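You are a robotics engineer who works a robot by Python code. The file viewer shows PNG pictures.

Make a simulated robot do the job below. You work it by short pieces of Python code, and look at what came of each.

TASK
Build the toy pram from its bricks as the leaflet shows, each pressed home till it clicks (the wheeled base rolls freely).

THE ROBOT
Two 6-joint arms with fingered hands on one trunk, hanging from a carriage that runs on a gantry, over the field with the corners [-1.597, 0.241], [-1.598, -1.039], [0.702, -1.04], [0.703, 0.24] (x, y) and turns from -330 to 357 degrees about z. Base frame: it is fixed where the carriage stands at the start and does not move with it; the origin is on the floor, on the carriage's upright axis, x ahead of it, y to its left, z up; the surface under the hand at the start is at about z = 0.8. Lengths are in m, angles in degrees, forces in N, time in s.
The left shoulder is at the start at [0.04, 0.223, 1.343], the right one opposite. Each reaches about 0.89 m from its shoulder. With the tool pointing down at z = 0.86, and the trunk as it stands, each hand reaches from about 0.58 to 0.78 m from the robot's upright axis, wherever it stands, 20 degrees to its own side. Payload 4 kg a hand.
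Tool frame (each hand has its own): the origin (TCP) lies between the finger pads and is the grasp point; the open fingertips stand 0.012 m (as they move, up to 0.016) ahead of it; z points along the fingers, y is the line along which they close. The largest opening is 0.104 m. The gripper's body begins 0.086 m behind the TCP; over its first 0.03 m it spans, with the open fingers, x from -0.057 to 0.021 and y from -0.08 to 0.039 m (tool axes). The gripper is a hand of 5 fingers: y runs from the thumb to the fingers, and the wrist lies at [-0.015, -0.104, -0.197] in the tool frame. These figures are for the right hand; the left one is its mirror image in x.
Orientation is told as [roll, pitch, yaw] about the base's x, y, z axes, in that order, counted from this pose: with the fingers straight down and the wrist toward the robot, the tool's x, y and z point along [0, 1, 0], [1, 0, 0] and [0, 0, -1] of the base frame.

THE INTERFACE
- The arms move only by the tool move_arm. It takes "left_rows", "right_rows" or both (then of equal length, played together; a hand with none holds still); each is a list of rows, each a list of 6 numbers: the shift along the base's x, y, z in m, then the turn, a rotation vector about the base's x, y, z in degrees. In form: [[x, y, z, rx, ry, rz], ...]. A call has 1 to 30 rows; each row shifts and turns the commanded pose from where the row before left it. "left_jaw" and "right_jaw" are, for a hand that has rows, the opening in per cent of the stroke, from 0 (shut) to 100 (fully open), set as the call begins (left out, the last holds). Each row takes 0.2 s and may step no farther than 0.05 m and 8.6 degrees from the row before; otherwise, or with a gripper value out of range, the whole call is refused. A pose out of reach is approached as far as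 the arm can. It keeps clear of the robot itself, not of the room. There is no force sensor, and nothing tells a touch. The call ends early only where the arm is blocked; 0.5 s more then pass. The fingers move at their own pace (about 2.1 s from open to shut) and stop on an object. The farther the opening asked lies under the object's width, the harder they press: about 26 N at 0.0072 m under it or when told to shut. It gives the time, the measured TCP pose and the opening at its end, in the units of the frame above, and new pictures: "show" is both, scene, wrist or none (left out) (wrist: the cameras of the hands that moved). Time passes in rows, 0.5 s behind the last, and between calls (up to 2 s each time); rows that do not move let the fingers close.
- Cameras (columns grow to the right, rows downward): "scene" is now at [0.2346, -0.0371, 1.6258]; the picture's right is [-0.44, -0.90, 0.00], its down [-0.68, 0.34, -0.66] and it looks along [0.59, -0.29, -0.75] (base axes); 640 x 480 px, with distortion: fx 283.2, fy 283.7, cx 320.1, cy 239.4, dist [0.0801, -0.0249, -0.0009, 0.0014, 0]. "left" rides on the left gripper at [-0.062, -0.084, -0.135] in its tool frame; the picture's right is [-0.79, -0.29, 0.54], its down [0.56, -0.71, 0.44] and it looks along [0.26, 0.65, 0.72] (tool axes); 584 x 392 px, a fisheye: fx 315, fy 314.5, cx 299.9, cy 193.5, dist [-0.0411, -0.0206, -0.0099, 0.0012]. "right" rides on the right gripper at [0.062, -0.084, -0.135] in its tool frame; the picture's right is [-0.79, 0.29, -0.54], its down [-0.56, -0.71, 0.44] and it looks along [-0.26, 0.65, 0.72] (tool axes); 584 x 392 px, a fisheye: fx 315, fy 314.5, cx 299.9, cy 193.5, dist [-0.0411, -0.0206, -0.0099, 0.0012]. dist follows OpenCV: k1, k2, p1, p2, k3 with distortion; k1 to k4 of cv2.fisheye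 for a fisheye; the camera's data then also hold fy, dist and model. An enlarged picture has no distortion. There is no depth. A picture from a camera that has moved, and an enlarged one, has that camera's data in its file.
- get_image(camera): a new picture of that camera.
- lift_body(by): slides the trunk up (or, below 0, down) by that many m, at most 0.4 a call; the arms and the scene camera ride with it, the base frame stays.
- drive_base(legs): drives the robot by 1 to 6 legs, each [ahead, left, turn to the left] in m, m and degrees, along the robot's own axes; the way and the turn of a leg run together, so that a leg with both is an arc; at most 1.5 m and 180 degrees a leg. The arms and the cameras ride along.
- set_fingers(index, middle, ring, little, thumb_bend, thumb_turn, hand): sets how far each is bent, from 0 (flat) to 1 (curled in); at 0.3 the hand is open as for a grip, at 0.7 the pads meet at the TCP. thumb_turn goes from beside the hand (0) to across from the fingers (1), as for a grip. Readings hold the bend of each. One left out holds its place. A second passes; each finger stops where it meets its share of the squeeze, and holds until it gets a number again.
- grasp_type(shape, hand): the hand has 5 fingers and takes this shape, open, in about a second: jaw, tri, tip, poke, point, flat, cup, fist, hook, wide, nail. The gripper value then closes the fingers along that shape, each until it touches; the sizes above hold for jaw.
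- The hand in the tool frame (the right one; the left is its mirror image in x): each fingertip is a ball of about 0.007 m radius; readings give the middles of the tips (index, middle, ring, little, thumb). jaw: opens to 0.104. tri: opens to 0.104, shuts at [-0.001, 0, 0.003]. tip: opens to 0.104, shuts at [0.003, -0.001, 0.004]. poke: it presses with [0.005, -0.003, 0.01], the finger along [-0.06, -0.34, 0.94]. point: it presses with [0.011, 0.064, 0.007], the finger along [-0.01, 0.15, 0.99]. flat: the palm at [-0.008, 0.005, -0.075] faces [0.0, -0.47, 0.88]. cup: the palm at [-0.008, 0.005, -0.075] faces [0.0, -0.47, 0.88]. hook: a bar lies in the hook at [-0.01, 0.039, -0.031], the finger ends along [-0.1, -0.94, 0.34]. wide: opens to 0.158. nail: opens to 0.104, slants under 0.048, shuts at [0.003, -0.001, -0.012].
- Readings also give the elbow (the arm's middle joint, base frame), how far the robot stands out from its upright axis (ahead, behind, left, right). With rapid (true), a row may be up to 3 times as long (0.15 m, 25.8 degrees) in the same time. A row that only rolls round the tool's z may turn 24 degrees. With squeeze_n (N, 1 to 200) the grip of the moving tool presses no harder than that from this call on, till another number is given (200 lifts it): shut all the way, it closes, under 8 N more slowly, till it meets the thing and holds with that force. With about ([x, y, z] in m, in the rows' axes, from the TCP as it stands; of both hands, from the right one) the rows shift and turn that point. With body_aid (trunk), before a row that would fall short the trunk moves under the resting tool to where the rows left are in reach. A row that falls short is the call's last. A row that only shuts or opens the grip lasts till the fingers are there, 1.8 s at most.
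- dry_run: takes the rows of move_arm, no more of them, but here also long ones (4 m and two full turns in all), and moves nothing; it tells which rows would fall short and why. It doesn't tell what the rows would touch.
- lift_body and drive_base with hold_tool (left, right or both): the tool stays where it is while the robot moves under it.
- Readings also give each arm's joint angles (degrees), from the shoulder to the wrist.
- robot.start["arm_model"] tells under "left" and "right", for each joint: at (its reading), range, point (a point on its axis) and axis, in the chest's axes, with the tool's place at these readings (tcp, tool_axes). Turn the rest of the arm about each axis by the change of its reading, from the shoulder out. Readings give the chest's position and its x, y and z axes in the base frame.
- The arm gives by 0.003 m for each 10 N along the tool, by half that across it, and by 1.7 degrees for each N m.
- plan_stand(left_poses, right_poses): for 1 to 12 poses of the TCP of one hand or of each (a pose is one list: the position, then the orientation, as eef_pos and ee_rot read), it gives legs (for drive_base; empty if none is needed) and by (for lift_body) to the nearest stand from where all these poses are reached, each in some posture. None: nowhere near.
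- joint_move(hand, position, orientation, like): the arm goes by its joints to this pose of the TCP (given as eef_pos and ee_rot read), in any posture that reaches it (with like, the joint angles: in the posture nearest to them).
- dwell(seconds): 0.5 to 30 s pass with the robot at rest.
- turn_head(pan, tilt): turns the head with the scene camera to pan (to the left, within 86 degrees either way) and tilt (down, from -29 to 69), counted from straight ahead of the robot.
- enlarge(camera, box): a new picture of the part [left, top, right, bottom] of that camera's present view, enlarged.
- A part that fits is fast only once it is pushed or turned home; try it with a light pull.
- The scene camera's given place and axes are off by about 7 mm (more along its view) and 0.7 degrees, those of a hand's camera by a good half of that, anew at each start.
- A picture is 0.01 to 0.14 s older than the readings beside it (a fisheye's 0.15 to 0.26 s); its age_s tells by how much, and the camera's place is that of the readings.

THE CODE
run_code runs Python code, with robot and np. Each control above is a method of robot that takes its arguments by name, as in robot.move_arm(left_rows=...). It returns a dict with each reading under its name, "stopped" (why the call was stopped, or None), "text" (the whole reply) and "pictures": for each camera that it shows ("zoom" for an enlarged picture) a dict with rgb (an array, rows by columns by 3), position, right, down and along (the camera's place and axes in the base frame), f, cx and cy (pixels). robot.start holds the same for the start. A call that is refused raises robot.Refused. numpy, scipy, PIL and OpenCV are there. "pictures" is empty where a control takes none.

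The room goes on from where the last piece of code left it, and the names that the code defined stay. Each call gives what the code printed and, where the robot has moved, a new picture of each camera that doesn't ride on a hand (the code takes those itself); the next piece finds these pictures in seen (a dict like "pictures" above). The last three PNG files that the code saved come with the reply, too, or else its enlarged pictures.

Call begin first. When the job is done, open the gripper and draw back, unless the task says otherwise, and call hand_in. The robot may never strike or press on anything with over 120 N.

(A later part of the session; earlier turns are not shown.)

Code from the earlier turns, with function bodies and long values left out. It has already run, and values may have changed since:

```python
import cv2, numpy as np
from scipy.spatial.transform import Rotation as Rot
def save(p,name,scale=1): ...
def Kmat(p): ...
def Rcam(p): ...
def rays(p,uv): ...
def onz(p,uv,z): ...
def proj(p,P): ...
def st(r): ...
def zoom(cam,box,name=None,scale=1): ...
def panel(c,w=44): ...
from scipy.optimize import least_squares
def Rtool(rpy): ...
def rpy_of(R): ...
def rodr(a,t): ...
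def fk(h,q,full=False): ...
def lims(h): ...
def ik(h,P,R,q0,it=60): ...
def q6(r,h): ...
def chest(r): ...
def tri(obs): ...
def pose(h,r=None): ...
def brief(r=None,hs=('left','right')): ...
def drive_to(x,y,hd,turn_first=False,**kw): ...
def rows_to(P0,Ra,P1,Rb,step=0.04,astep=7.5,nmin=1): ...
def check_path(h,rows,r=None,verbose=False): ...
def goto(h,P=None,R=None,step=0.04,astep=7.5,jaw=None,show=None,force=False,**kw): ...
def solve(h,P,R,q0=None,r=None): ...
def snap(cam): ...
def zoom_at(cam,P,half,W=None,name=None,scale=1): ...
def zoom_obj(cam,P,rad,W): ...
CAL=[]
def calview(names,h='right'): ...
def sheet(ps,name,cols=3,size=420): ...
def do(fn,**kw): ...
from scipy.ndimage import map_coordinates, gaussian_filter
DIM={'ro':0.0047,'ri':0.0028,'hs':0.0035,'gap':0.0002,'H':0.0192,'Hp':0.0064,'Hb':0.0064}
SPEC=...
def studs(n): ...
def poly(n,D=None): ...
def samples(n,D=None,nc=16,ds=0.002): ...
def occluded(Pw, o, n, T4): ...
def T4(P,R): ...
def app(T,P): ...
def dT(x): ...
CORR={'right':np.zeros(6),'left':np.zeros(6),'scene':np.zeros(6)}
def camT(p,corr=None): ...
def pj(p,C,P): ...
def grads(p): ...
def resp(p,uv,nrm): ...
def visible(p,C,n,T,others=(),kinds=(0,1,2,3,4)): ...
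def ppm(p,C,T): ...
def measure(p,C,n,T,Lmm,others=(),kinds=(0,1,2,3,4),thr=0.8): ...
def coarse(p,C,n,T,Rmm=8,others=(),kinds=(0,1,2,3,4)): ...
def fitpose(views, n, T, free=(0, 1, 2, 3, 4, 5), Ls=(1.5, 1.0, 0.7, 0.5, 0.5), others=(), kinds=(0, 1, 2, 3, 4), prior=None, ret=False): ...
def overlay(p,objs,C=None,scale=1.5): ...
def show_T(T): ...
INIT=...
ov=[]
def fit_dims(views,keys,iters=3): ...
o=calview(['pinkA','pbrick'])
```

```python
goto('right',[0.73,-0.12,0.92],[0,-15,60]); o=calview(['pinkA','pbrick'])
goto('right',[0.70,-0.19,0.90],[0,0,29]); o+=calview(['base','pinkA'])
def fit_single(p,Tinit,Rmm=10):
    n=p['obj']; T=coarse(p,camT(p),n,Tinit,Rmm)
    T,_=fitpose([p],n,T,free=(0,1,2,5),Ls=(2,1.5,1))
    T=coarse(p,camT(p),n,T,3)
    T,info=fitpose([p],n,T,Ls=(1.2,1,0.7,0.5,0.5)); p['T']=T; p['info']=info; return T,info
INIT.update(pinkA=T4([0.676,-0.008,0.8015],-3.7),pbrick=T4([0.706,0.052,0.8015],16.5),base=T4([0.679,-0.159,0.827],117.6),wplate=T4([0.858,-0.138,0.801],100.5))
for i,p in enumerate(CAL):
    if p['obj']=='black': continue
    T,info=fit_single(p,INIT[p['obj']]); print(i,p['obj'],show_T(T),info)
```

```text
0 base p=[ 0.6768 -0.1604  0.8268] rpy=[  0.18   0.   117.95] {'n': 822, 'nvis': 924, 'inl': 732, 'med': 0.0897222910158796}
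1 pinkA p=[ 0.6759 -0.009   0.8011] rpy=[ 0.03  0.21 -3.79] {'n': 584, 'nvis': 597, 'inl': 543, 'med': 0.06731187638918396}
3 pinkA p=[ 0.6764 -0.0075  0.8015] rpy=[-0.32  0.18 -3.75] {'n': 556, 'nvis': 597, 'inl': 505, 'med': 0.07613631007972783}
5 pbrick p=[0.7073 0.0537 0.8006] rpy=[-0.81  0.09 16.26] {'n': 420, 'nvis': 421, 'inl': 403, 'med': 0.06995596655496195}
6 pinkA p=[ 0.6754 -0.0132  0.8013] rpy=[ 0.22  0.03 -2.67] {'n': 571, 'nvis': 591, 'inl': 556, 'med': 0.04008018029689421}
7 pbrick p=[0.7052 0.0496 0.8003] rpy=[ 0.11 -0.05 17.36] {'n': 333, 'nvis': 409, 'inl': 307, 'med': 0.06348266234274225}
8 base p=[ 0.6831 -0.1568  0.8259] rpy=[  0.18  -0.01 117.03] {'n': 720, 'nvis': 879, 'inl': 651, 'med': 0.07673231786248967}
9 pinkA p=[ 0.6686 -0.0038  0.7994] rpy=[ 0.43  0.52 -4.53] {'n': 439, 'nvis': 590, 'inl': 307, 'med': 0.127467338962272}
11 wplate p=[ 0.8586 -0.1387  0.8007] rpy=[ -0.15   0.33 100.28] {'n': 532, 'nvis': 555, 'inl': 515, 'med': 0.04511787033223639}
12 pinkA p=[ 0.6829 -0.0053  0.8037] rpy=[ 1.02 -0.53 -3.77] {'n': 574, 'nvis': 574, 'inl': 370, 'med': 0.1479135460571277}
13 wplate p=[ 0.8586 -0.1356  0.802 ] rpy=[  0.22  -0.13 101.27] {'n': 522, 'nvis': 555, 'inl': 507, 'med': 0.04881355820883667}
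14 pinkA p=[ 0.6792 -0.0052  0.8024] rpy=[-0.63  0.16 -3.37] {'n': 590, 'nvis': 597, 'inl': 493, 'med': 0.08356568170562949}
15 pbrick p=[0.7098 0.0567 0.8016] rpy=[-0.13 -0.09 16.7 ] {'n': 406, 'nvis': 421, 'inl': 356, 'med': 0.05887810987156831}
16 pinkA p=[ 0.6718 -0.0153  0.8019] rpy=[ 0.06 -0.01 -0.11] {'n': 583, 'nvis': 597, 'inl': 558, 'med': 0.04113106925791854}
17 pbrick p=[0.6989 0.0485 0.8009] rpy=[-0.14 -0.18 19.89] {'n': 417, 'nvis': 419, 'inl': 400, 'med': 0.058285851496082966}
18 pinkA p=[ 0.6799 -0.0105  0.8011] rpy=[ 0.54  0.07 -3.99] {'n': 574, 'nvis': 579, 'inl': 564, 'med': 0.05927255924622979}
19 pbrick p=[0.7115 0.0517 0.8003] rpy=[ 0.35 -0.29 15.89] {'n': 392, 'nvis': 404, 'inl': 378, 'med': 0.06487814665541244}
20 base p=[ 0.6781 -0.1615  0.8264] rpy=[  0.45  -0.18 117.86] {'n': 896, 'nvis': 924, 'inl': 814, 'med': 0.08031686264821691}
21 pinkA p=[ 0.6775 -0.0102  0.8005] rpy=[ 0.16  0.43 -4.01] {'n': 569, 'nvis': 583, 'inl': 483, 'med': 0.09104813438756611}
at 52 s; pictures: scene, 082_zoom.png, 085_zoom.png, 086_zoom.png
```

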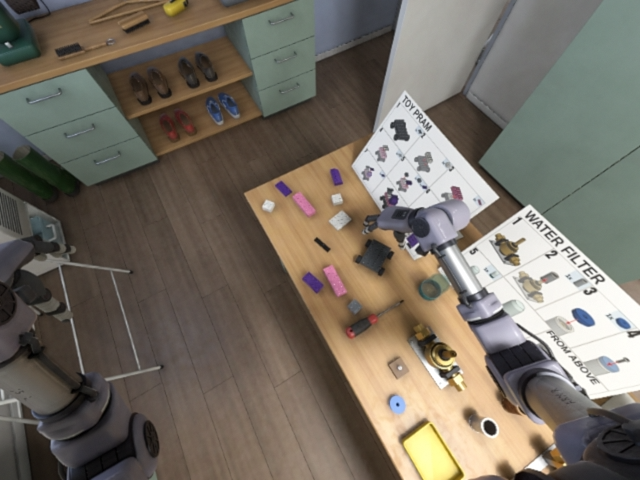

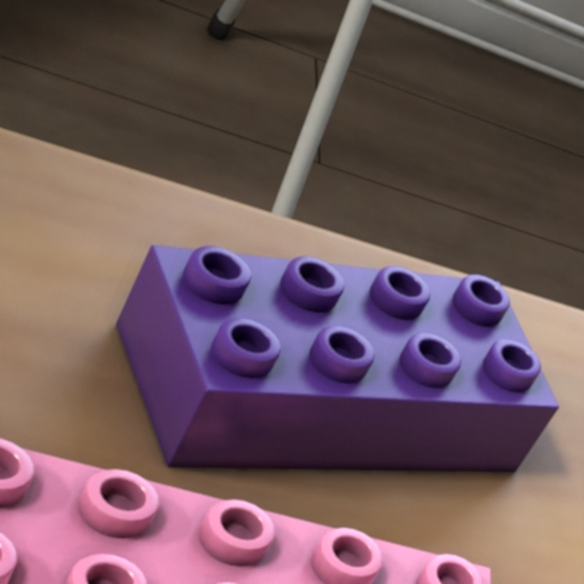

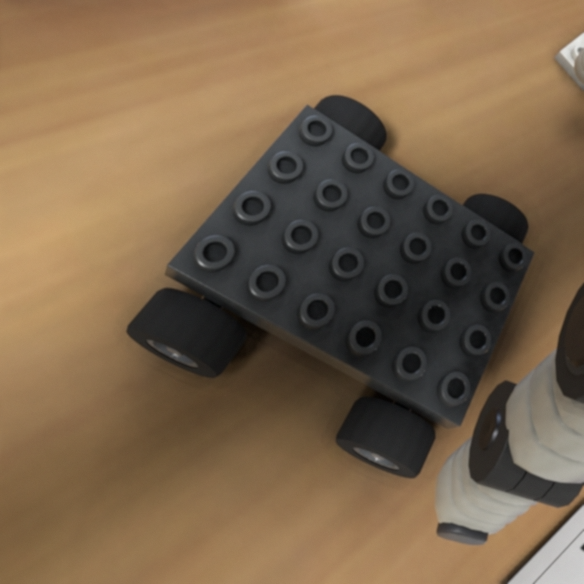

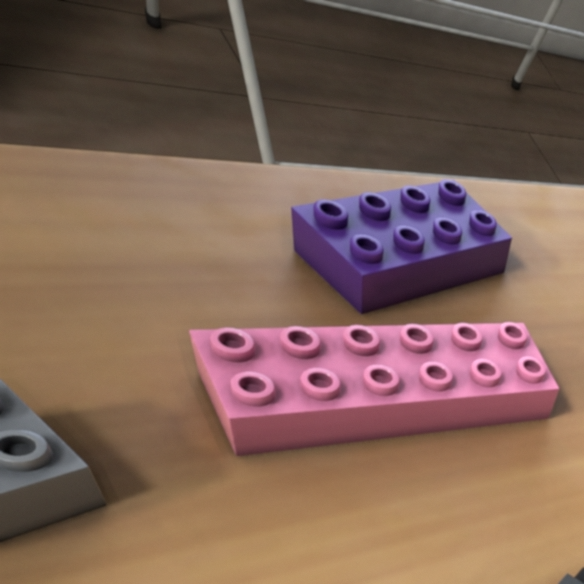

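```python
import time
t0=time.time()
CAL=[]
def settle(s=0.8): return do('dwell',seconds=s)
def calview2(P,rpy,names,h='right'):
    goto(h,P,rpy); a=pose(h); settle(); b=pose(h); print(np.round(b[0]-a[0],4),np.round(Rot.from_matrix(b[1]@a[1].T).as_rotvec(degrees=True),2),'err',np.round(b[0]-P,4),np.round(rpy_of(b[1])-rpy,1))
    return calview(names,h)
calview2([0.70,-0.19,0.90],[0,0,29],['base','pinkA'])
calview2([0.72,-0.07,0.90],[0,0,29],['pinkA','pbrick'])
calview2([0.70,-0.10,0.93],[0,0,70],['pinkA','pbrick'])
calview2([0.66,-0.09,0.92],[0,0,92],['pinkA','pbrick'])
calview2([0.73,-0.12,0.92],[0,-15,60],['pinkA','pbrick'])
calview2([0.70,-0.08,0.92],[0,0,0],['pinkA','pbrick'])
calview2([0.76,-0.19,0.93],[0,0,-25],['base','wplate'])
calview2([0.70,-0.13,0.95],[0,0,-55],['pinkA','wplate'])
calview2([0.62,-0.12,0.90],[0,0,-35],['pinkA','base'])
calview2([0.66,-0.18,0.93],[15,0,10],['pinkA','base'])
for i,p in enumerate(CAL):
    T,info=fit_single(p,INIT[p['obj']]); print(i,p['obj'],show_T(T),info)
print(time.time()-t0)
```

```text
[0.0002 0.0002 0.0001] [0. 0. 0.] err [ 0.0004  0.0008 -0.0003] [-0.2  0.2 -0.3]
[-0.0001  0.0003  0.    ] [0.09 0.05 0.  ] err [-0.0006  0.0013  0.0018] [ 0.1 -0.2  0.3]
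[ 0.      0.0002 -0.0004] [ 0.14  0.38 -0.2 ] err [-0.0007  0.0001 -0.0011] [ 0.   0.  -0.3]
[0.0003 0.     0.    ] [-0.   0.1 -0.1] err [ 0.002  -0.0006 -0.0008] [-0.1 -0.2 -0.1]
[-0.0006 -0.0004  0.0001] [ 0.04 -0.13  0.18] err [-0.0007 -0.0002  0.002 ] [0.2 0.5 0.4]
[-0.0013  0.0015 -0.0007] [-0.1  0.   0.1] err [-0.0002  0.0009 -0.0008] [-0.3 -0.2 -0.3]
[ 0.0001 -0.0001 -0.0001] [ 0.05 -0.13 -0.1 ] err [-0.0012 -0.0011 -0.0002] [-0.1 -0.1  0. ]
[ 0.0001  0.0004 -0.0003] [-0.06  0.08  0.2 ] err [ 0.0077 -0.0044 -0.0013] [0.3 0.  3.3]
[ 0.     -0.0002 -0.0005] [0.06 0.08 0.  ] err [-0.001  -0.0011  0.    ] [-0.3 -0.1 -0.4]
[-0.0003  0.     -0.0003] [-0.1  -0.02 -0.2 ] err [ 0.0007 -0.0001 -0.001 ] [0.1 0.1 0.3]
0 base p=[ 0.6782 -0.1617  0.8275] rpy=[ -0.01   0.11 117.94] {'n': 893, 'nvis': 924, 'inl': 811, 'med': 0.07945914736609637}
1 pinkA p=[ 0.6774 -0.0102  0.8017] rpy=[ 0.33  0.05 -3.83] {'n': 571, 'nvis': 584, 'inl': 483, 'med': 0.09291193084502537}
2 pinkA p=[ 0.6767 -0.0087  0.8021] rpy=[ 0.08  0.33 -3.71] {'n': 554, 'nvis': 597, 'inl': 507, 'med': 0.07542823327967943}
3 pbrick p=[0.7076 0.0525 0.8015] rpy=[-0.54  0.11 16.31] {'n': 420, 'nvis': 421, 'inl': 399, 'med': 0.0642774728528979}
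4 pinkA p=[ 0.6762 -0.013   0.8017] rpy=[ 0.09  0.22 -3.76] {'n': 592, 'nvis': 597, 'inl': 557, 'med': 0.04123174527076861}
5 pbrick p=[0.7074 0.0491 0.8006] rpy=[-0.07 -0.02 16.2 ] {'n': 410, 'nvis': 416, 'inl': 397, 'med': 0.05352785023681127}
6 pinkA p=[ 0.6793 -0.0143  0.8011] rpy=[ 0.14 -0.05 -3.91] {'n': 539, 'nvis': 589, 'inl': 526, 'med': 0.04023591935610758}
7 pbrick p=[0.7104 0.0478 0.8001] rpy=[-0.05 -0.2  16.09] {'n': 310, 'nvis': 409, 'inl': 294, 'med': 0.05779279430334252}
8 pinkA p=[ 0.6769 -0.0121  0.802 ] rpy=[ 0.19  0.48 -3.56] {'n': 578, 'nvis': 581, 'inl': 563, 'med': 0.06296838978766223}
9 pbrick p=[0.7082 0.0505 0.8005] rpy=[ 0.11  0.13 16.24] {'n': 393, 'nvis': 404, 'inl': 377, 'med': 0.0678015938352254}
10 pinkA p=[ 0.6778 -0.0065  0.8016] rpy=[-0.89  0.15 -3.77] {'n': 594, 'nvis': 597, 'inl': 505, 'med': 0.08391060023919636}
11 pbrick p=[0.7088 0.0554 0.8007] rpy=[-0.1  -0.1  16.33] {'n': 407, 'nvis': 421, 'inl': 359, 'med': 0.058734434685007}
12 base p=[ 0.682  -0.1568  0.8274] rpy=[  0.3   -0.5  117.98] {'n': 796, 'nvis': 914, 'inl': 714, 'med': 0.0755587124227846}
13 wplate p=[ 0.8571 -0.1355  0.8019] rpy=[ -0.09  -0.   101.31] {'n': 527, 'nvis': 555, 'inl': 511, 'med': 0.04676259252590828}
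14 pinkA p=[ 0.6847 -0.004   0.8035] rpy=[ 1.2   0.17 -3.68] {'n': 573, 'nvis': 573, 'inl': 375, 'med': 0.14093125743696114}
15 wplate p=[ 0.8605 -0.1344  0.8027] rpy=[  0.06  -0.09 101.26] {'n': 509, 'nvis': 555, 'inl': 501, 'med': 0.0562637129481843}
16 pinkA p=[ 0.6828 -0.0046  0.8017] rpy=[ 0.15 -0.12 -3.76] {'n': 552, 'nvis': 597, 'inl': 425, 'med': 0.11653913304220426}
17 base p=[ 0.6832 -0.1558  0.8276] rpy=[  0.06  -0.36 118.  ] {'n': 856, 'nvis': 910, 'inl': 723, 'med': 0.08653954630643243}
18 pinkA p=[ 0.6796 -0.0078  0.8016] rpy=[ 0.23  0.2  -3.77] {'n': 580, 'nvis': 597, 'inl': 550, 'med': 0.05950061849367301}
19 base p=[ 0.6807 -0.159   0.8268] rpy=[  0.01  -0.12 118.05] {'n': 830, 'nvis': 924, 'inl': 771, 'med': 0.07675138890650027}
106.9838478565216
at 74 s; pictures: scene, 132_zoom.png, 136_zoom.png, 137_zoom.png
```

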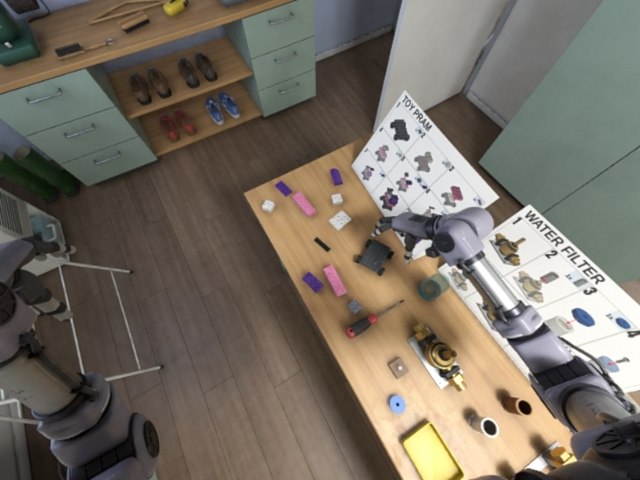

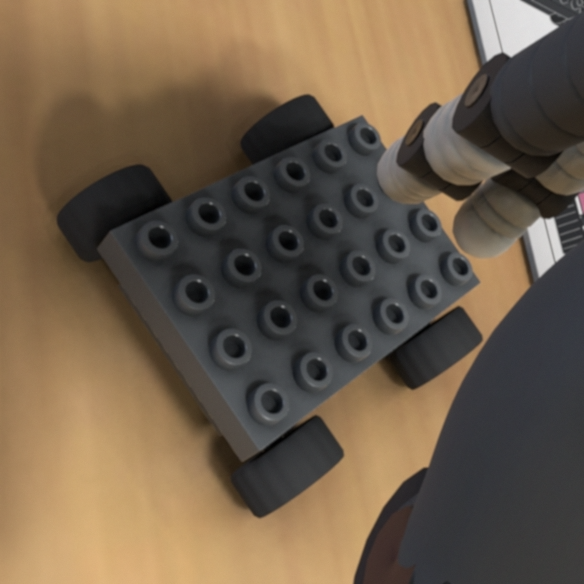

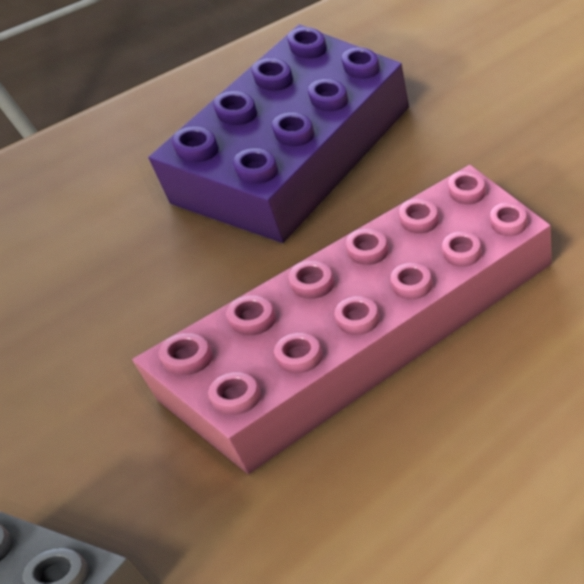

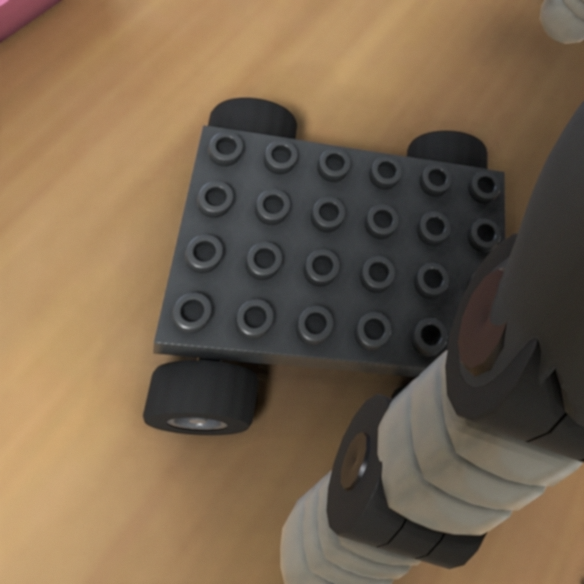

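```python
def ba(views,cam,fixed=None,verbose=True):
    names=sorted(set(p['obj'] for p in views)); fixed=fixed or {}
    for p in views:
        if 'Tc' not in p: p['Tc']=np.linalg.inv(camT(p))@p['T']
    fn=[n for n in names if n not in fixed]
    x0=np.r_[CORR[cam],np.concatenate([[*[p for p in views if p['obj']==n][0]['T'][:3,3],np.arctan2(*[p for p in views if p['obj']==n][0]['T'][[1,0],0])] for n in fn]) if fn else []]
    def objs(x):
        O=dict(fixed)
        for i,n in enumerate(fn): O[n]=T4(x[6+4*i:9+4*i],np.degrees(x[9+4*i]))
        return O
    def f(x):
        O=objs(x); out=[]
        for p in views:
            n=p['obj']; C=camT(p,x[:6]); Tw=C@p['Tc']; top=[0,0,DIM[SPEC[n][2]]]
            e=app(Tw,top)-app(O[n],top); d=app(Tw,top)-C[:3,3]; d/=np.linalg.norm(d)
            ed=e@d; el=e-ed*d; rv=Rot.from_matrix(Tw[:3,:3]@O[n][:3,:3].T).as_rotvec(degrees=True)
            out+=list(el/0.0004)+[ed/0.0008,rv[0]/0.35,rv[1]/0.35,rv[2]/0.12]
        return np.r_[out,x[:3]/0.005,x[3:6]/np.radians(0.6)]
    sol=least_squares(f,x0,loss='soft_l1',x_scale='jac'); O=objs(sol.x)
    if verbose:
        print('corr',sol.x[:3]*1000,np.degrees(sol.x[3:6]))
        cov=np.linalg.inv(sol.jac.T@sol.jac); print('sd',np.sqrt(np.diag(cov))[:3]*1000,np.degrees(np.sqrt(np.diag(cov))[3:6]))
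        for n in O: print(n,show_T(O[n]))
        for p in views:
            Tw=camT(p,sol.x[:6])@p['Tc']; print('  ',p['obj'],((Tw[:3,3]-O[p['obj']][:3,3])*1000).round(1),Rot.from_matrix(Tw[:3,:3]@O[p['obj']][:3,:3].T).as_rotvec(degrees=True).round(2))
    return sol.x[:6],O
cr,O=ba([p for i,p in enumerate(CAL) if i not in (14,)],'right')
```

```text
corr [ 4.6391 -1.0429  3.1002] [ 0.063   0.022  -0.0925]
sd [0.9697 0.8007 1.0333] [0.11   0.1052 0.1196]
base p=[ 0.6845 -0.1623  0.8281] rpy=[  0.     0.   118.08]
pbrick p=[0.7132 0.0516 0.8019] rpy=[ 0.    0.   16.32]
pinkA p=[ 0.6827 -0.0104  0.8026] rpy=[ 0.    0.   -3.68]
wplate p=[ 0.8597 -0.1405  0.803 ] rpy=[  0.     0.   101.38]
   base [-0.7 -0.8  0.3] [-0.12 -0.12 -0.05]
   pinkA [ 0.1 -1.3 -0.1] [ 0.3  -0.03 -0.06]
   pinkA [-0.4  0.3  0.4] [0.07 0.26 0.05]
   pbrick [-0.  -0.5  0.4] [-0.58 -0.11  0.08]
   pinkA [-1.4  0.1  0. ] [0.12 0.15 0.01]
   pbrick [-0.8  0.2 -0.4] [-0.04 -0.11 -0.04]
   pinkA [ 0.3  0.6 -0.5] [ 0.17 -0.11 -0.14]
   pbrick [ 0.9  0.8 -0.8] [ 0.04 -0.26 -0.15]
   pinkA [-0.5 -0.3  1.2] [0.22 0.38 0.19]
   pbrick [0.2 0.4 0.5] [ 0.06  0.07 -0.01]
   pinkA [-0.7 -0.2 -0.1] [-0.93  0.17  0.  ]
   pbrick [-0.2 -0.2 -0.4] [-0.13 -0.16  0.1 ]
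   base [-0.3 -0.1  0.2] [ 0.23  0.49 -0.01]
   wplate [-0.4 -0.4 -0.3] [-0.05 -0.1   0.02]
   wplate [0.4 0.4 0.4] [ 0.01  0.09 -0.02]
   pinkA [ 1.1  0.1 -0.1] [ 0.07 -0.12  0.01]
   base [-0.   0.9  0.4] [0.22 0.23 0.01]
   pinkA [ 1.7 -0.7 -1.2] [ 0.19  0.11 -0.02]
   base [ 1.2  0.1 -1.4] [ 0.06 -0.01  0.05]
at 74 s; pictures: none, as the robot has not moved
```

```python
CORR['right']=cr; INIT.update(O)
goto('right',[0.75,-0.12,0.95],[0,0,20])
def jaw(h,v,n=1,**kw): return do('move_arm',**{h+'_rows':[[0]*6]*n,h+'_jaw':v},**kw)
pics=[]
for shape in ['tri','tip','nail']:
    do('grasp_type',shape=shape,hand='right')
    for v in [100,92,61,46,30,15]:
        r=jaw('right',v); r=settle(0.5); ft=np.array(r['right_fingertips'])*1000
        print(shape,v,r['right_grip_width'],'idx',ft[0],'mid',ft[1],'th',ft[4],r['right_bend'])
        if v in(61,30): pics.append(snap('right')['rgb'][60:392,130:462])
sheet(pics,'a.png',2,500)
do('grasp_type',shape='tri',hand='right');
```

```text
tri 100 0.1038 idx [10.2 58.2  3.5] mid [-10.   58.7   4.9] th [ -0.1 -60.    2.3] [0.3, 0.3, 0.95, 0.96, 0.3, 0.98]
tri 92 0.0949 idx [11.6 55.2  3.5] mid [-9.8 55.1  4.3] th [  0.4 -54.8   2.7] [0.33, 0.33, 0.95, 0.96, 0.33, 0.98]
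tri 61 0.0638 idx [ 8.7 37.9  4. ] mid [-10.2  38.4   3.4] th [ -0.3 -39.6   2.9] [0.46, 0.46, 0.95, 0.96, 0.45, 0.99]
tri 46 0.0479 idx [ 8.1 30.3  4.4] mid [-10.5  30.8   3.4] th [ -0.2 -31.9   2.6] [0.51, 0.51, 0.95, 0.96, 0.53, 1.0]
tri 30 0.03 idx [ 7.8 23.   3.6] mid [-9.8 22.   4. ] th [ -0.3 -23.7   3.2] [0.58, 0.58, 0.95, 0.96, 0.59, 1.0]
tri 15 0.0143 idx [ 6.6 14.8  4.9] mid [-9.8 14.7  3.9] th [ -0.3 -16.    2.5] [0.64, 0.64, 0.95, 0.96, 0.64, 1.0]
tip 100 0.1004 idx [10.5 57.2  3.3] mid [ -9.8  -3.5 -46.9] th [ -0.1 -60.2   2.4] [0.31, 0.93, 0.95, 0.96, 0.3, 0.97]
tip 92 0.0941 idx [10.1 54.3  3.9] mid [ -9.8  -3.5 -46.9] th [ -0.2 -55.    3.4] [0.34, 0.93, 0.95, 0.96, 0.34, 0.98]
tip 61 0.0659 idx [ 8.5 37.9  5. ] mid [ -9.8  -3.5 -46.9] th [ -0.2 -40.2   2.5] [0.46, 0.93, 0.95, 0.96, 0.44, 0.99]
tip 46 0.0471 idx [ 7.8 29.9  4.7] mid [ -9.8  -3.5 -46.9] th [ -0.3 -31.6   3.3] [0.52, 0.93, 0.95, 0.96, 0.5, 1.0]
tip 30 0.0284 idx [ 6.6 22.5  3.9] mid [ -9.8  -3.5 -46.9] th [  0.5 -22.8   3. ] [0.58, 0.93, 0.95, 0.96, 0.59, 1.0]
tip 15 0.0143 idx [ 6.1 14.1  3.1] mid [ -9.8  -3.5 -46.9] th [ -0.2 -16.2   3.4] [0.65, 0.93, 0.95, 0.96, 0.65, 1.0]
nail 100 0.0957 idx [10.8 58.2  3.1] mid [ -9.8  -3.5 -46.9] th [ -0.4 -60.4   1. ] [0.31, 0.93, 0.95, 0.96, 0.34, 0.98]
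nail 92 0.0931 idx [10.4 54.4  4.2] mid [ -9.8  -3.5 -46.9] th [ -0.2 -56.3   1.8] [0.34, 0.93, 0.95, 0.96, 0.35, 0.98]
nail 61 0.0638 idx [ 8.8 36.6 -0.9] mid [ -9.4  -3.6 -47.3] th [  0.3 -39.4  -2.5] [0.49, 0.93, 0.95, 0.96, 0.38, 0.99]
nail 46 0.0479 idx [  9.1  29.6 -12.1] mid [ -9.4  -3.6 -47.3] th [  1.3 -31.8 -13.4] [0.61, 0.93, 0.95, 0.96, 0.39, 1.0]
nail 30 0.0302 idx [  7.5  20.7 -12.3] mid [ -9.4  -3.6 -47.3] th [  0.4 -23.  -13. ] [0.7, 0.93, 0.95, 0.96, 0.5, 1.0]
nail 15 0.0142 idx [  6.6  14.3 -11.4] mid [ -9.4  -3.6 -47.3] th [  1.1 -15.6 -13.1] [0.73, 0.93, 0.95, 0.96, 0.5, 1.0]
at 108 s; pictures: scene, a.png
```

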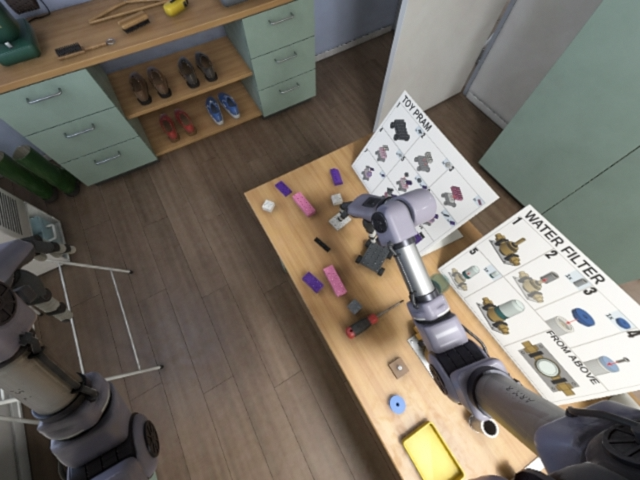

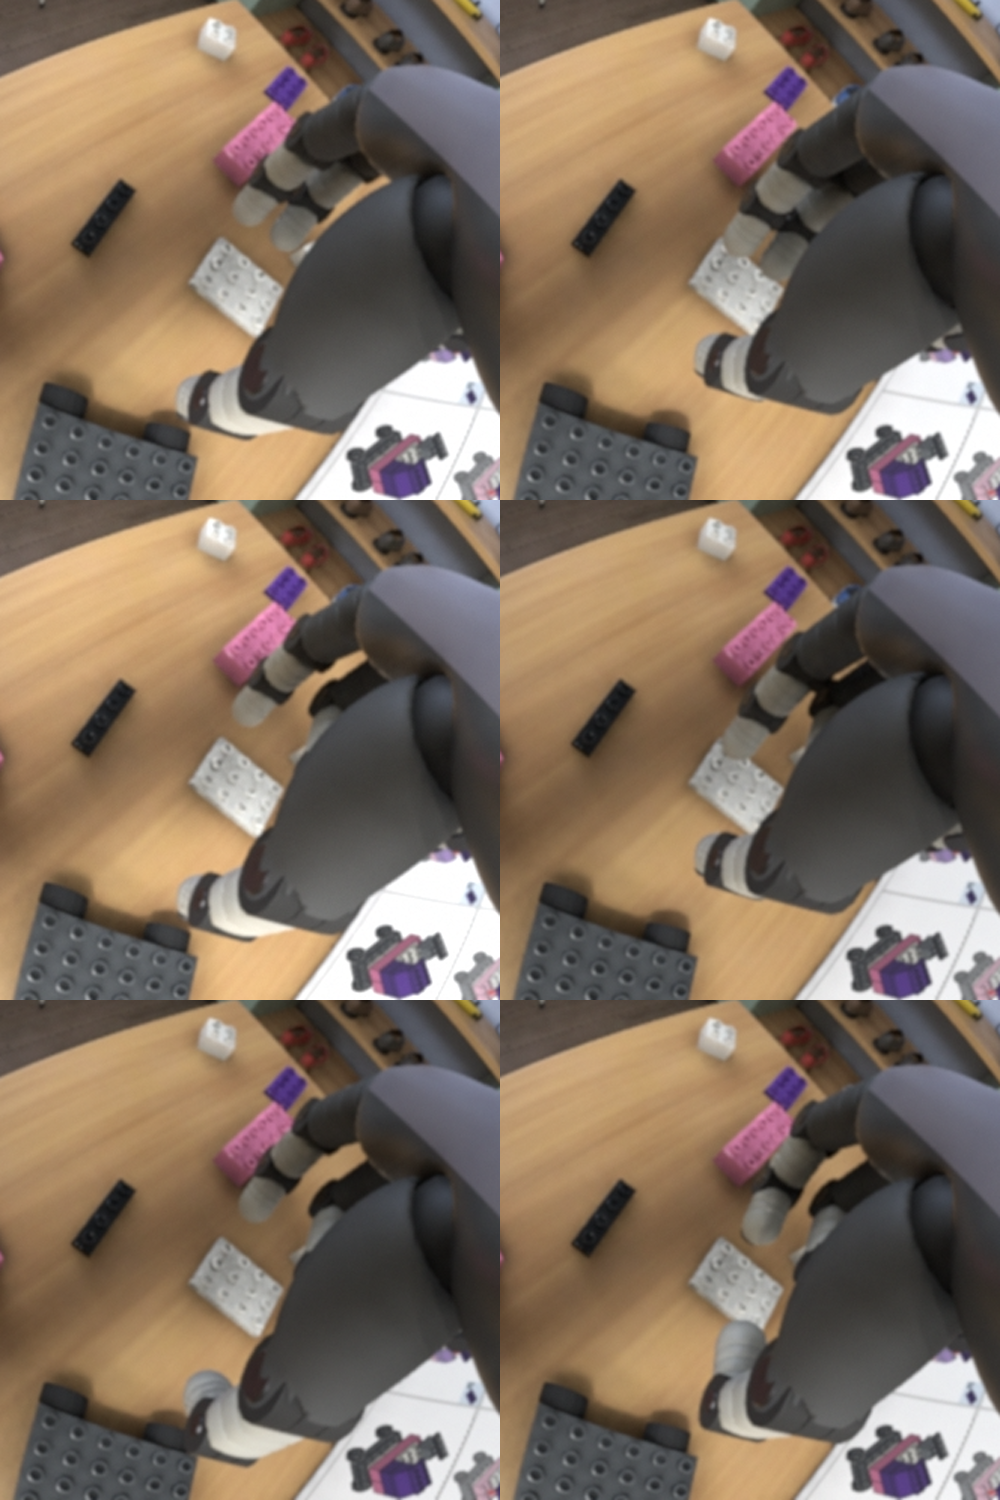

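```python
ZT=0.8022
for n in ['wA','wB','grey','slope','pplate','pinkB','black']:
    T=INIT[n]; T[:3,3]+=[0.007,-0.009,0]; T[2,3]=ZT
RAD={'base':0.068,'wA':0.036,'wB':0.036,'grey':0.036,'pinkA':0.06,'pinkB':0.06,'wplate':0.048,'black':0.042,'pbrick':0.046,'pplate':0.045,'slope':0.046}
def look(h,n,T,rad=None):
    W=snap(h); c=app(T,[0,0,DIM[SPEC[n][2]]*0.7])
    p=zoom_obj(h,c,rad or RAD[n],W); p['obj']=n; p['tcp']=pose(h) if h!='scene' else None; return p
def locate(n,h='right',Rmm=10,name='a.png',others=()):
    p=look(h,n,INIT[n]); T=coarse(p,camT(p),n,INIT[n],Rmm,others)
    T=T.copy(); o=camT(p)[:3,3]; T[:3,3]=o+(T[:3,3]-o)*(INIT[n][2,3]-o[2])/(T[2,3]-o[2])
    T,_=fitpose([p],n,T,free=(0,1,5),Ls=(2,1.5,1),others=others)
    T,info=fitpose([p],n,T,free=(0,1,2,5),Ls=(1.2,1,0.7,0.5,0.5),others=others)
    print(n,show_T(T),info); save(overlay(p,[(n,T)],scale=1.2),name); p['T']=T
    return T,p
def yaw_of(T): return np.degrees(np.arctan2(T[1,0],T[0,0]))
drive_to(0.50,0.2,-8); brief()
goto('right',INIT['wA'][:3,3]+[0,-0.01,0.075],[0,0,-15.5]); settle()
T,p=locate('wA')
```

```text
left [1.0493, 0.4451, 1.2007] [-0.1, 0.0, -7.6] w 0.1037 q [29.8, 13.1, 0.0, 123.9, 14.4, -115.8, 8.1] el [0.7724, 0.4679, 1.134]
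right [0.9811, -0.1247, 0.9522] [0.0, 0.1, 19.7] w 0.0978 q [9.5, 6.8, 0.0, 102.8, 22.7, -78.5, -24.3] el [0.5934, -0.0762, 1.0758]
base [0.5059, 0.205, -7.5] chest [0.5024, 0.2008, 1.4088] t 109.9
wA p=[ 0.9343 -0.1746  0.8026] rpy=[  0.     0.   -15.33] {'n': 234, 'nvis': 245, 'inl': 226, 'med': 0.038309109324795046}
at 114 s; pictures: scene, a.png
```

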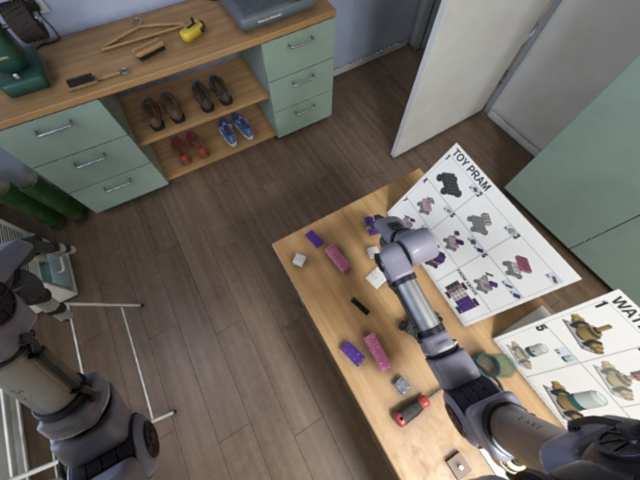

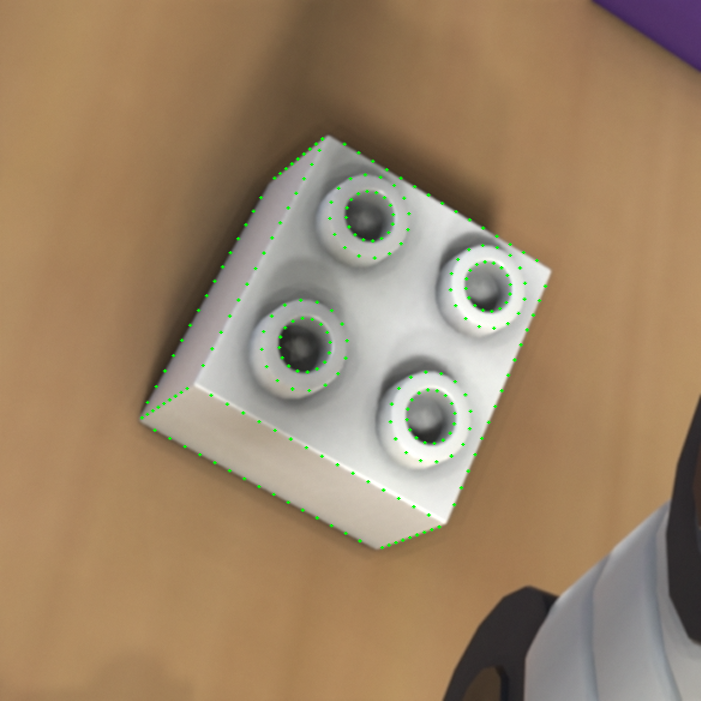

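```python
def fine(h,P,R,tol=0.0004,atol=0.25,it=3,**kw):
    if np.ndim(R)==1: R=Rtool(R)
    for i in range(it):
        goto(h,P,R,**kw); settle(0.5); a,Ra=pose(h)
        e=np.array(P)-a; er=Rot.from_matrix(R@Ra.T).as_rotvec(degrees=True)
        if np.linalg.norm(e)<tol and np.linalg.norm(er)<atol: break
    print('fine',i,(e*1000).round(1),er.round(2))
def grasp_pose(T,yaw,htip,off=(0,0)):
    # tips' middle htip above the brick's bottom, at brick-local offset off
    R=Rtool([0,0,yaw]); c=app(T,[off[0],off[1],htip])
    return c-R@np.array([-0.001,-0.0006,0.0035]),R
INIT['wA']=T
Pg,Rg=grasp_pose(T,yaw_of(T),0.013)
goto('right',Pg+[0,0,0.03],Rg,jaw=48); jaw('right',48,3)
fine('right',Pg+[0,0,0.015],Rg)
fine('right',Pg,Rg,step=0.008)
T2,p=locate('wA',Rmm=3); brief(hs=['right'])
```

```text
fine 2 [-1.3 -0.5  1.8] [-0.12 -0.07  0.27]
fine 2 [-0.8  0.2 -0. ] [ 0.51 -0.04 -0.13]
wA p=[ 0.9338 -0.1735  0.8029] rpy=[  0.     0.   -15.22] {'n': 195, 'nvis': 245, 'inl': 171, 'med': 0.06758091125064623}
right [0.9359, -0.1739, 0.8191] [-0.5, -0.1, -15.2] w 0.0497 q [-0.4, 4.1, 0.0, 85.9, -2.2, -48.8, 9.8] el [0.5388, -0.0557, 1.0682]
base [0.5064, 0.205, -7.5] chest [0.5028, 0.2008, 1.4088] t 124.4
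at 124 s; pictures: scene, a.png
```

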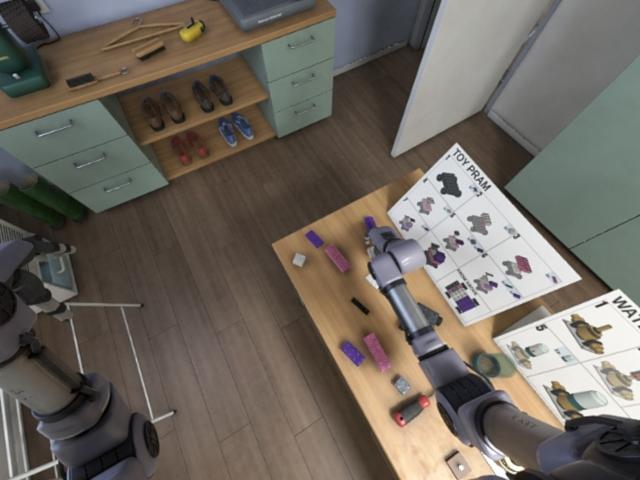

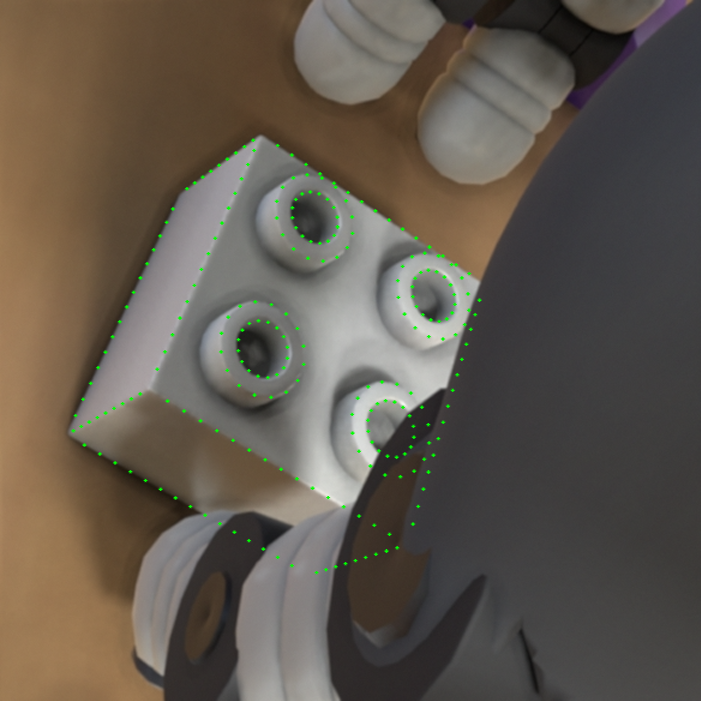

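```python
def Ttcp(h,r=None):
    P,R=pose(h,r); return T4(P,R)
def inhand(n,Tguess_tool,h='right',name='a.png',Rmm=3,others=(),free=(0,1,2,3,4,5),mask=None):
    Tt=Ttcp(h); T=Tt@Tguess_tool; p=look(h,n,T)
    if mask is not None: p['mask']=mask(p)
    if Rmm: T=coarse(p,camT(p),n,T,Rmm)
    T,info=fitpose([p],n,T,free=free,Ls=(1.5,1.2,1,0.7,0.5,0.5))
    p['T']=T; G=np.linalg.inv(Tt)@T
    print('inhand',n,'world',show_T(T),'tool',(G[:3,3]*1000).round(1),info)
    if name: save(overlay(p,[(n,T)],scale=1.2),name)
    return G,p
G0=np.linalg.inv(Ttcp('right'))@T2
r=jaw('right',0,1); r=settle(0.6); print(r['right_grip_width'],r['right_fingertips'])
G1,p=inhand('wA',G0,name='a.png')
goto('right',pose('right')[0]+[0,0,0.07],step=0.015); r=settle()
print(r['right_grip_width'],r['right_fingertips']); brief(hs=['right'])
G,p=inhand('wA',G1,name='b.png')
```

```text
0.022 [[0.0073, 0.0185, 0.0044], [-0.0096, 0.0193, 0.003], [-0.0257, -0.0074, -0.0616], [-0.0412, -0.0107, -0.0667], [-0.0013, -0.0222, 0.0033]]
inhand wA world p=[ 0.9358 -0.1748  0.8031] rpy=[ -0.43   0.89 -14.14] tool [-0.7  0.2 16.1] {'n': 178, 'nvis': 245, 'inl': 156, 'med': 0.0726652566097267}
0.0217 [[0.0074, 0.0194, 0.0035], [-0.0096, 0.0193, 0.003], [-0.0266, -0.0044, -0.0662], [-0.0431, -0.0073, -0.0706], [-0.0002, -0.0212, 0.0029]]
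right [0.9345, -0.1738, 0.8905] [-0.5, -0.1, -15.2] w 0.0217 q [-1.3, 5.0, 0.0, 99.8, -1.2, -61.9, 9.5] el [0.5321, -0.0584, 1.064]
base [0.5064, 0.205, -7.5] chest [0.5028, 0.2008, 1.4088] t 128.8
inhand wA world p=[ 0.9357 -0.1757  0.8717] rpy=[ -1.22   0.82 -15.28] tool [-1.4  1.6 18.8] {'n': 183, 'nvis': 245, 'inl': 168, 'med': 0.06977759493544915}
at 129 s; pictures: scene, a.png, b.png
```

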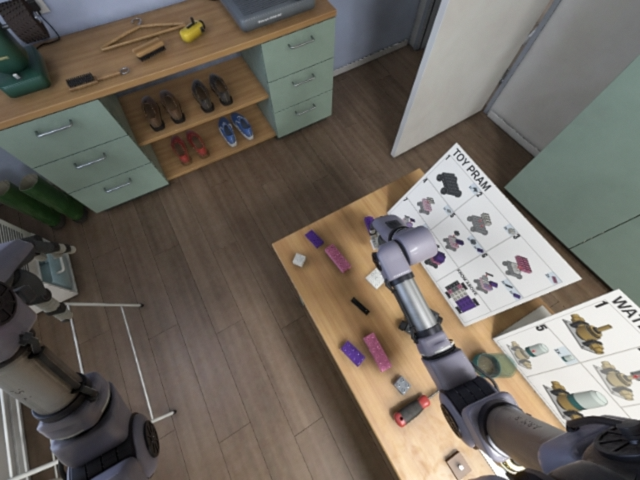

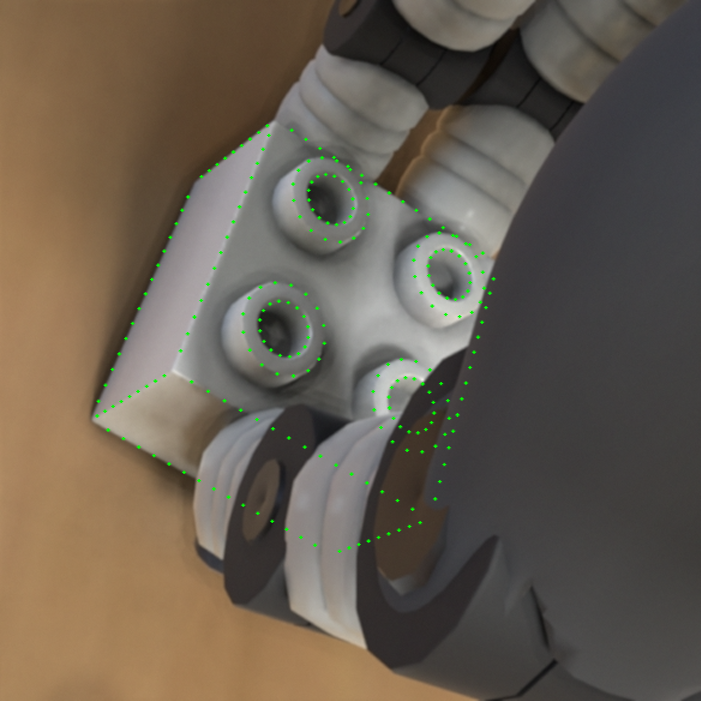

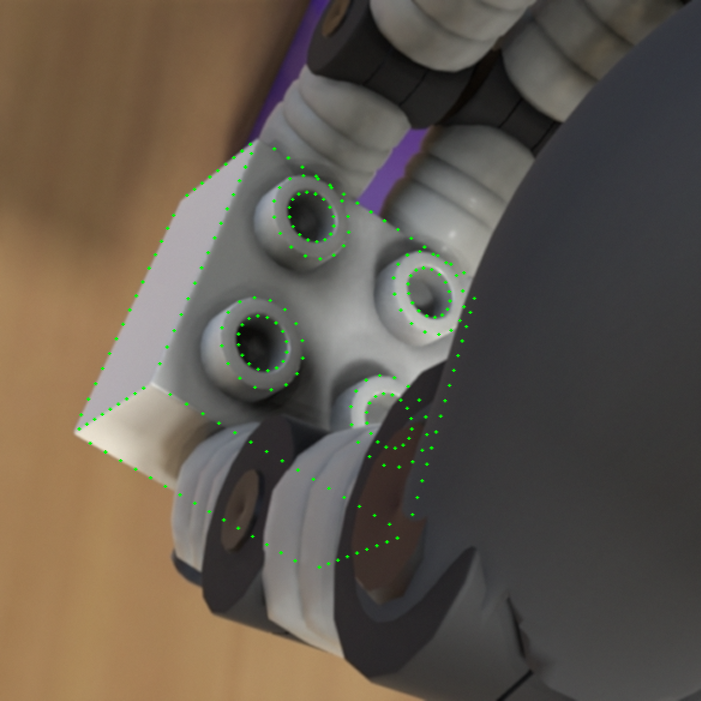

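```python
goto('right',pose('right')[0]+[0,0.03,0.03],[0,0,10])
drive_to(0.27,0.19,-10); brief()
BASE=INIT['base'].copy()
# pram frame: u along BASE x (towards the hood, world ~118 deg), v along BASE y; z0 = top face of base
def slot(col,row,z,rot=0):
    # centre given in stud units (col 0..5,row 0..3), z above the base's top face
    return T4([(col-2.5)*0.016,(row-1.5)*0.016,DIM['Hb']+z],rot)
H=0.0192;Hp=0.0064
SLOT={'wA':slot(1.5,1.5,0,-90),'wB':slot(3.5,1.5,0,-90)}
def tcp_for(Tw,G): 
    T=Tw@np.linalg.inv(G); return T[:3,3],T[:3,:3]
Tt=BASE@SLOT['wA']; Tt[2,3]+=0.03
P,R=tcp_for(Tt,G); print(P,rpy_of(R))
goto('right',P+[0,0,0.02],R); goto('right',P,R); settle()
G,p=inhand('wA',G,name='a.png')
pb=look('right','base',BASE); 
Tb=coarse(pb,camT(pb),'base',BASE,5,[('wA',p['T'])]); Tb,info=fitpose([pb],'base',Tb,free=(0,1,2,5),others=[('wA',p['T'])]); print(show_T(Tb),info)
save(overlay(pb,[('base',Tb),('wA',p['T'])]),'b.png')
```

```text
left [0.8199, 0.4062, 1.2013] [0.1, -0.1, -10.3] w 0.1037 q [29.8, 13.1, 0.0, 123.9, 14.4, -115.8, 8.0] el [0.5449, 0.4409, 1.13]
right [0.6783, -0.1768, 0.92] [0.2, 0.2, 7.4] w 0.0218 q [0.1, 9.3, 0.0, 106.6, 19.3, -70.9, -15.1] el [0.2823, -0.1, 1.0679]
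base [0.2589, 0.1855, -10.2] chest [0.2608, 0.1865, 1.4086] t 132.9
[ 0.6898 -0.1763  0.8832] [ 0.7183 -0.9208 28.1408]
inhand wA world p=[ 0.691  -0.1767  0.8634] rpy=[-0.09 -0.13 27.9 ] tool [-1.   1.  18.9] {'n': 182, 'nvis': 245, 'inl': 157, 'med': 0.059870546255465625}
p=[ 0.6842 -0.162   0.8276] rpy=[  0.     0.   118.11] {'n': 646, 'nvis': 706, 'inl': 587, 'med': 0.06916687967078153}
at 135 s; pictures: scene, a.png, b.png
```

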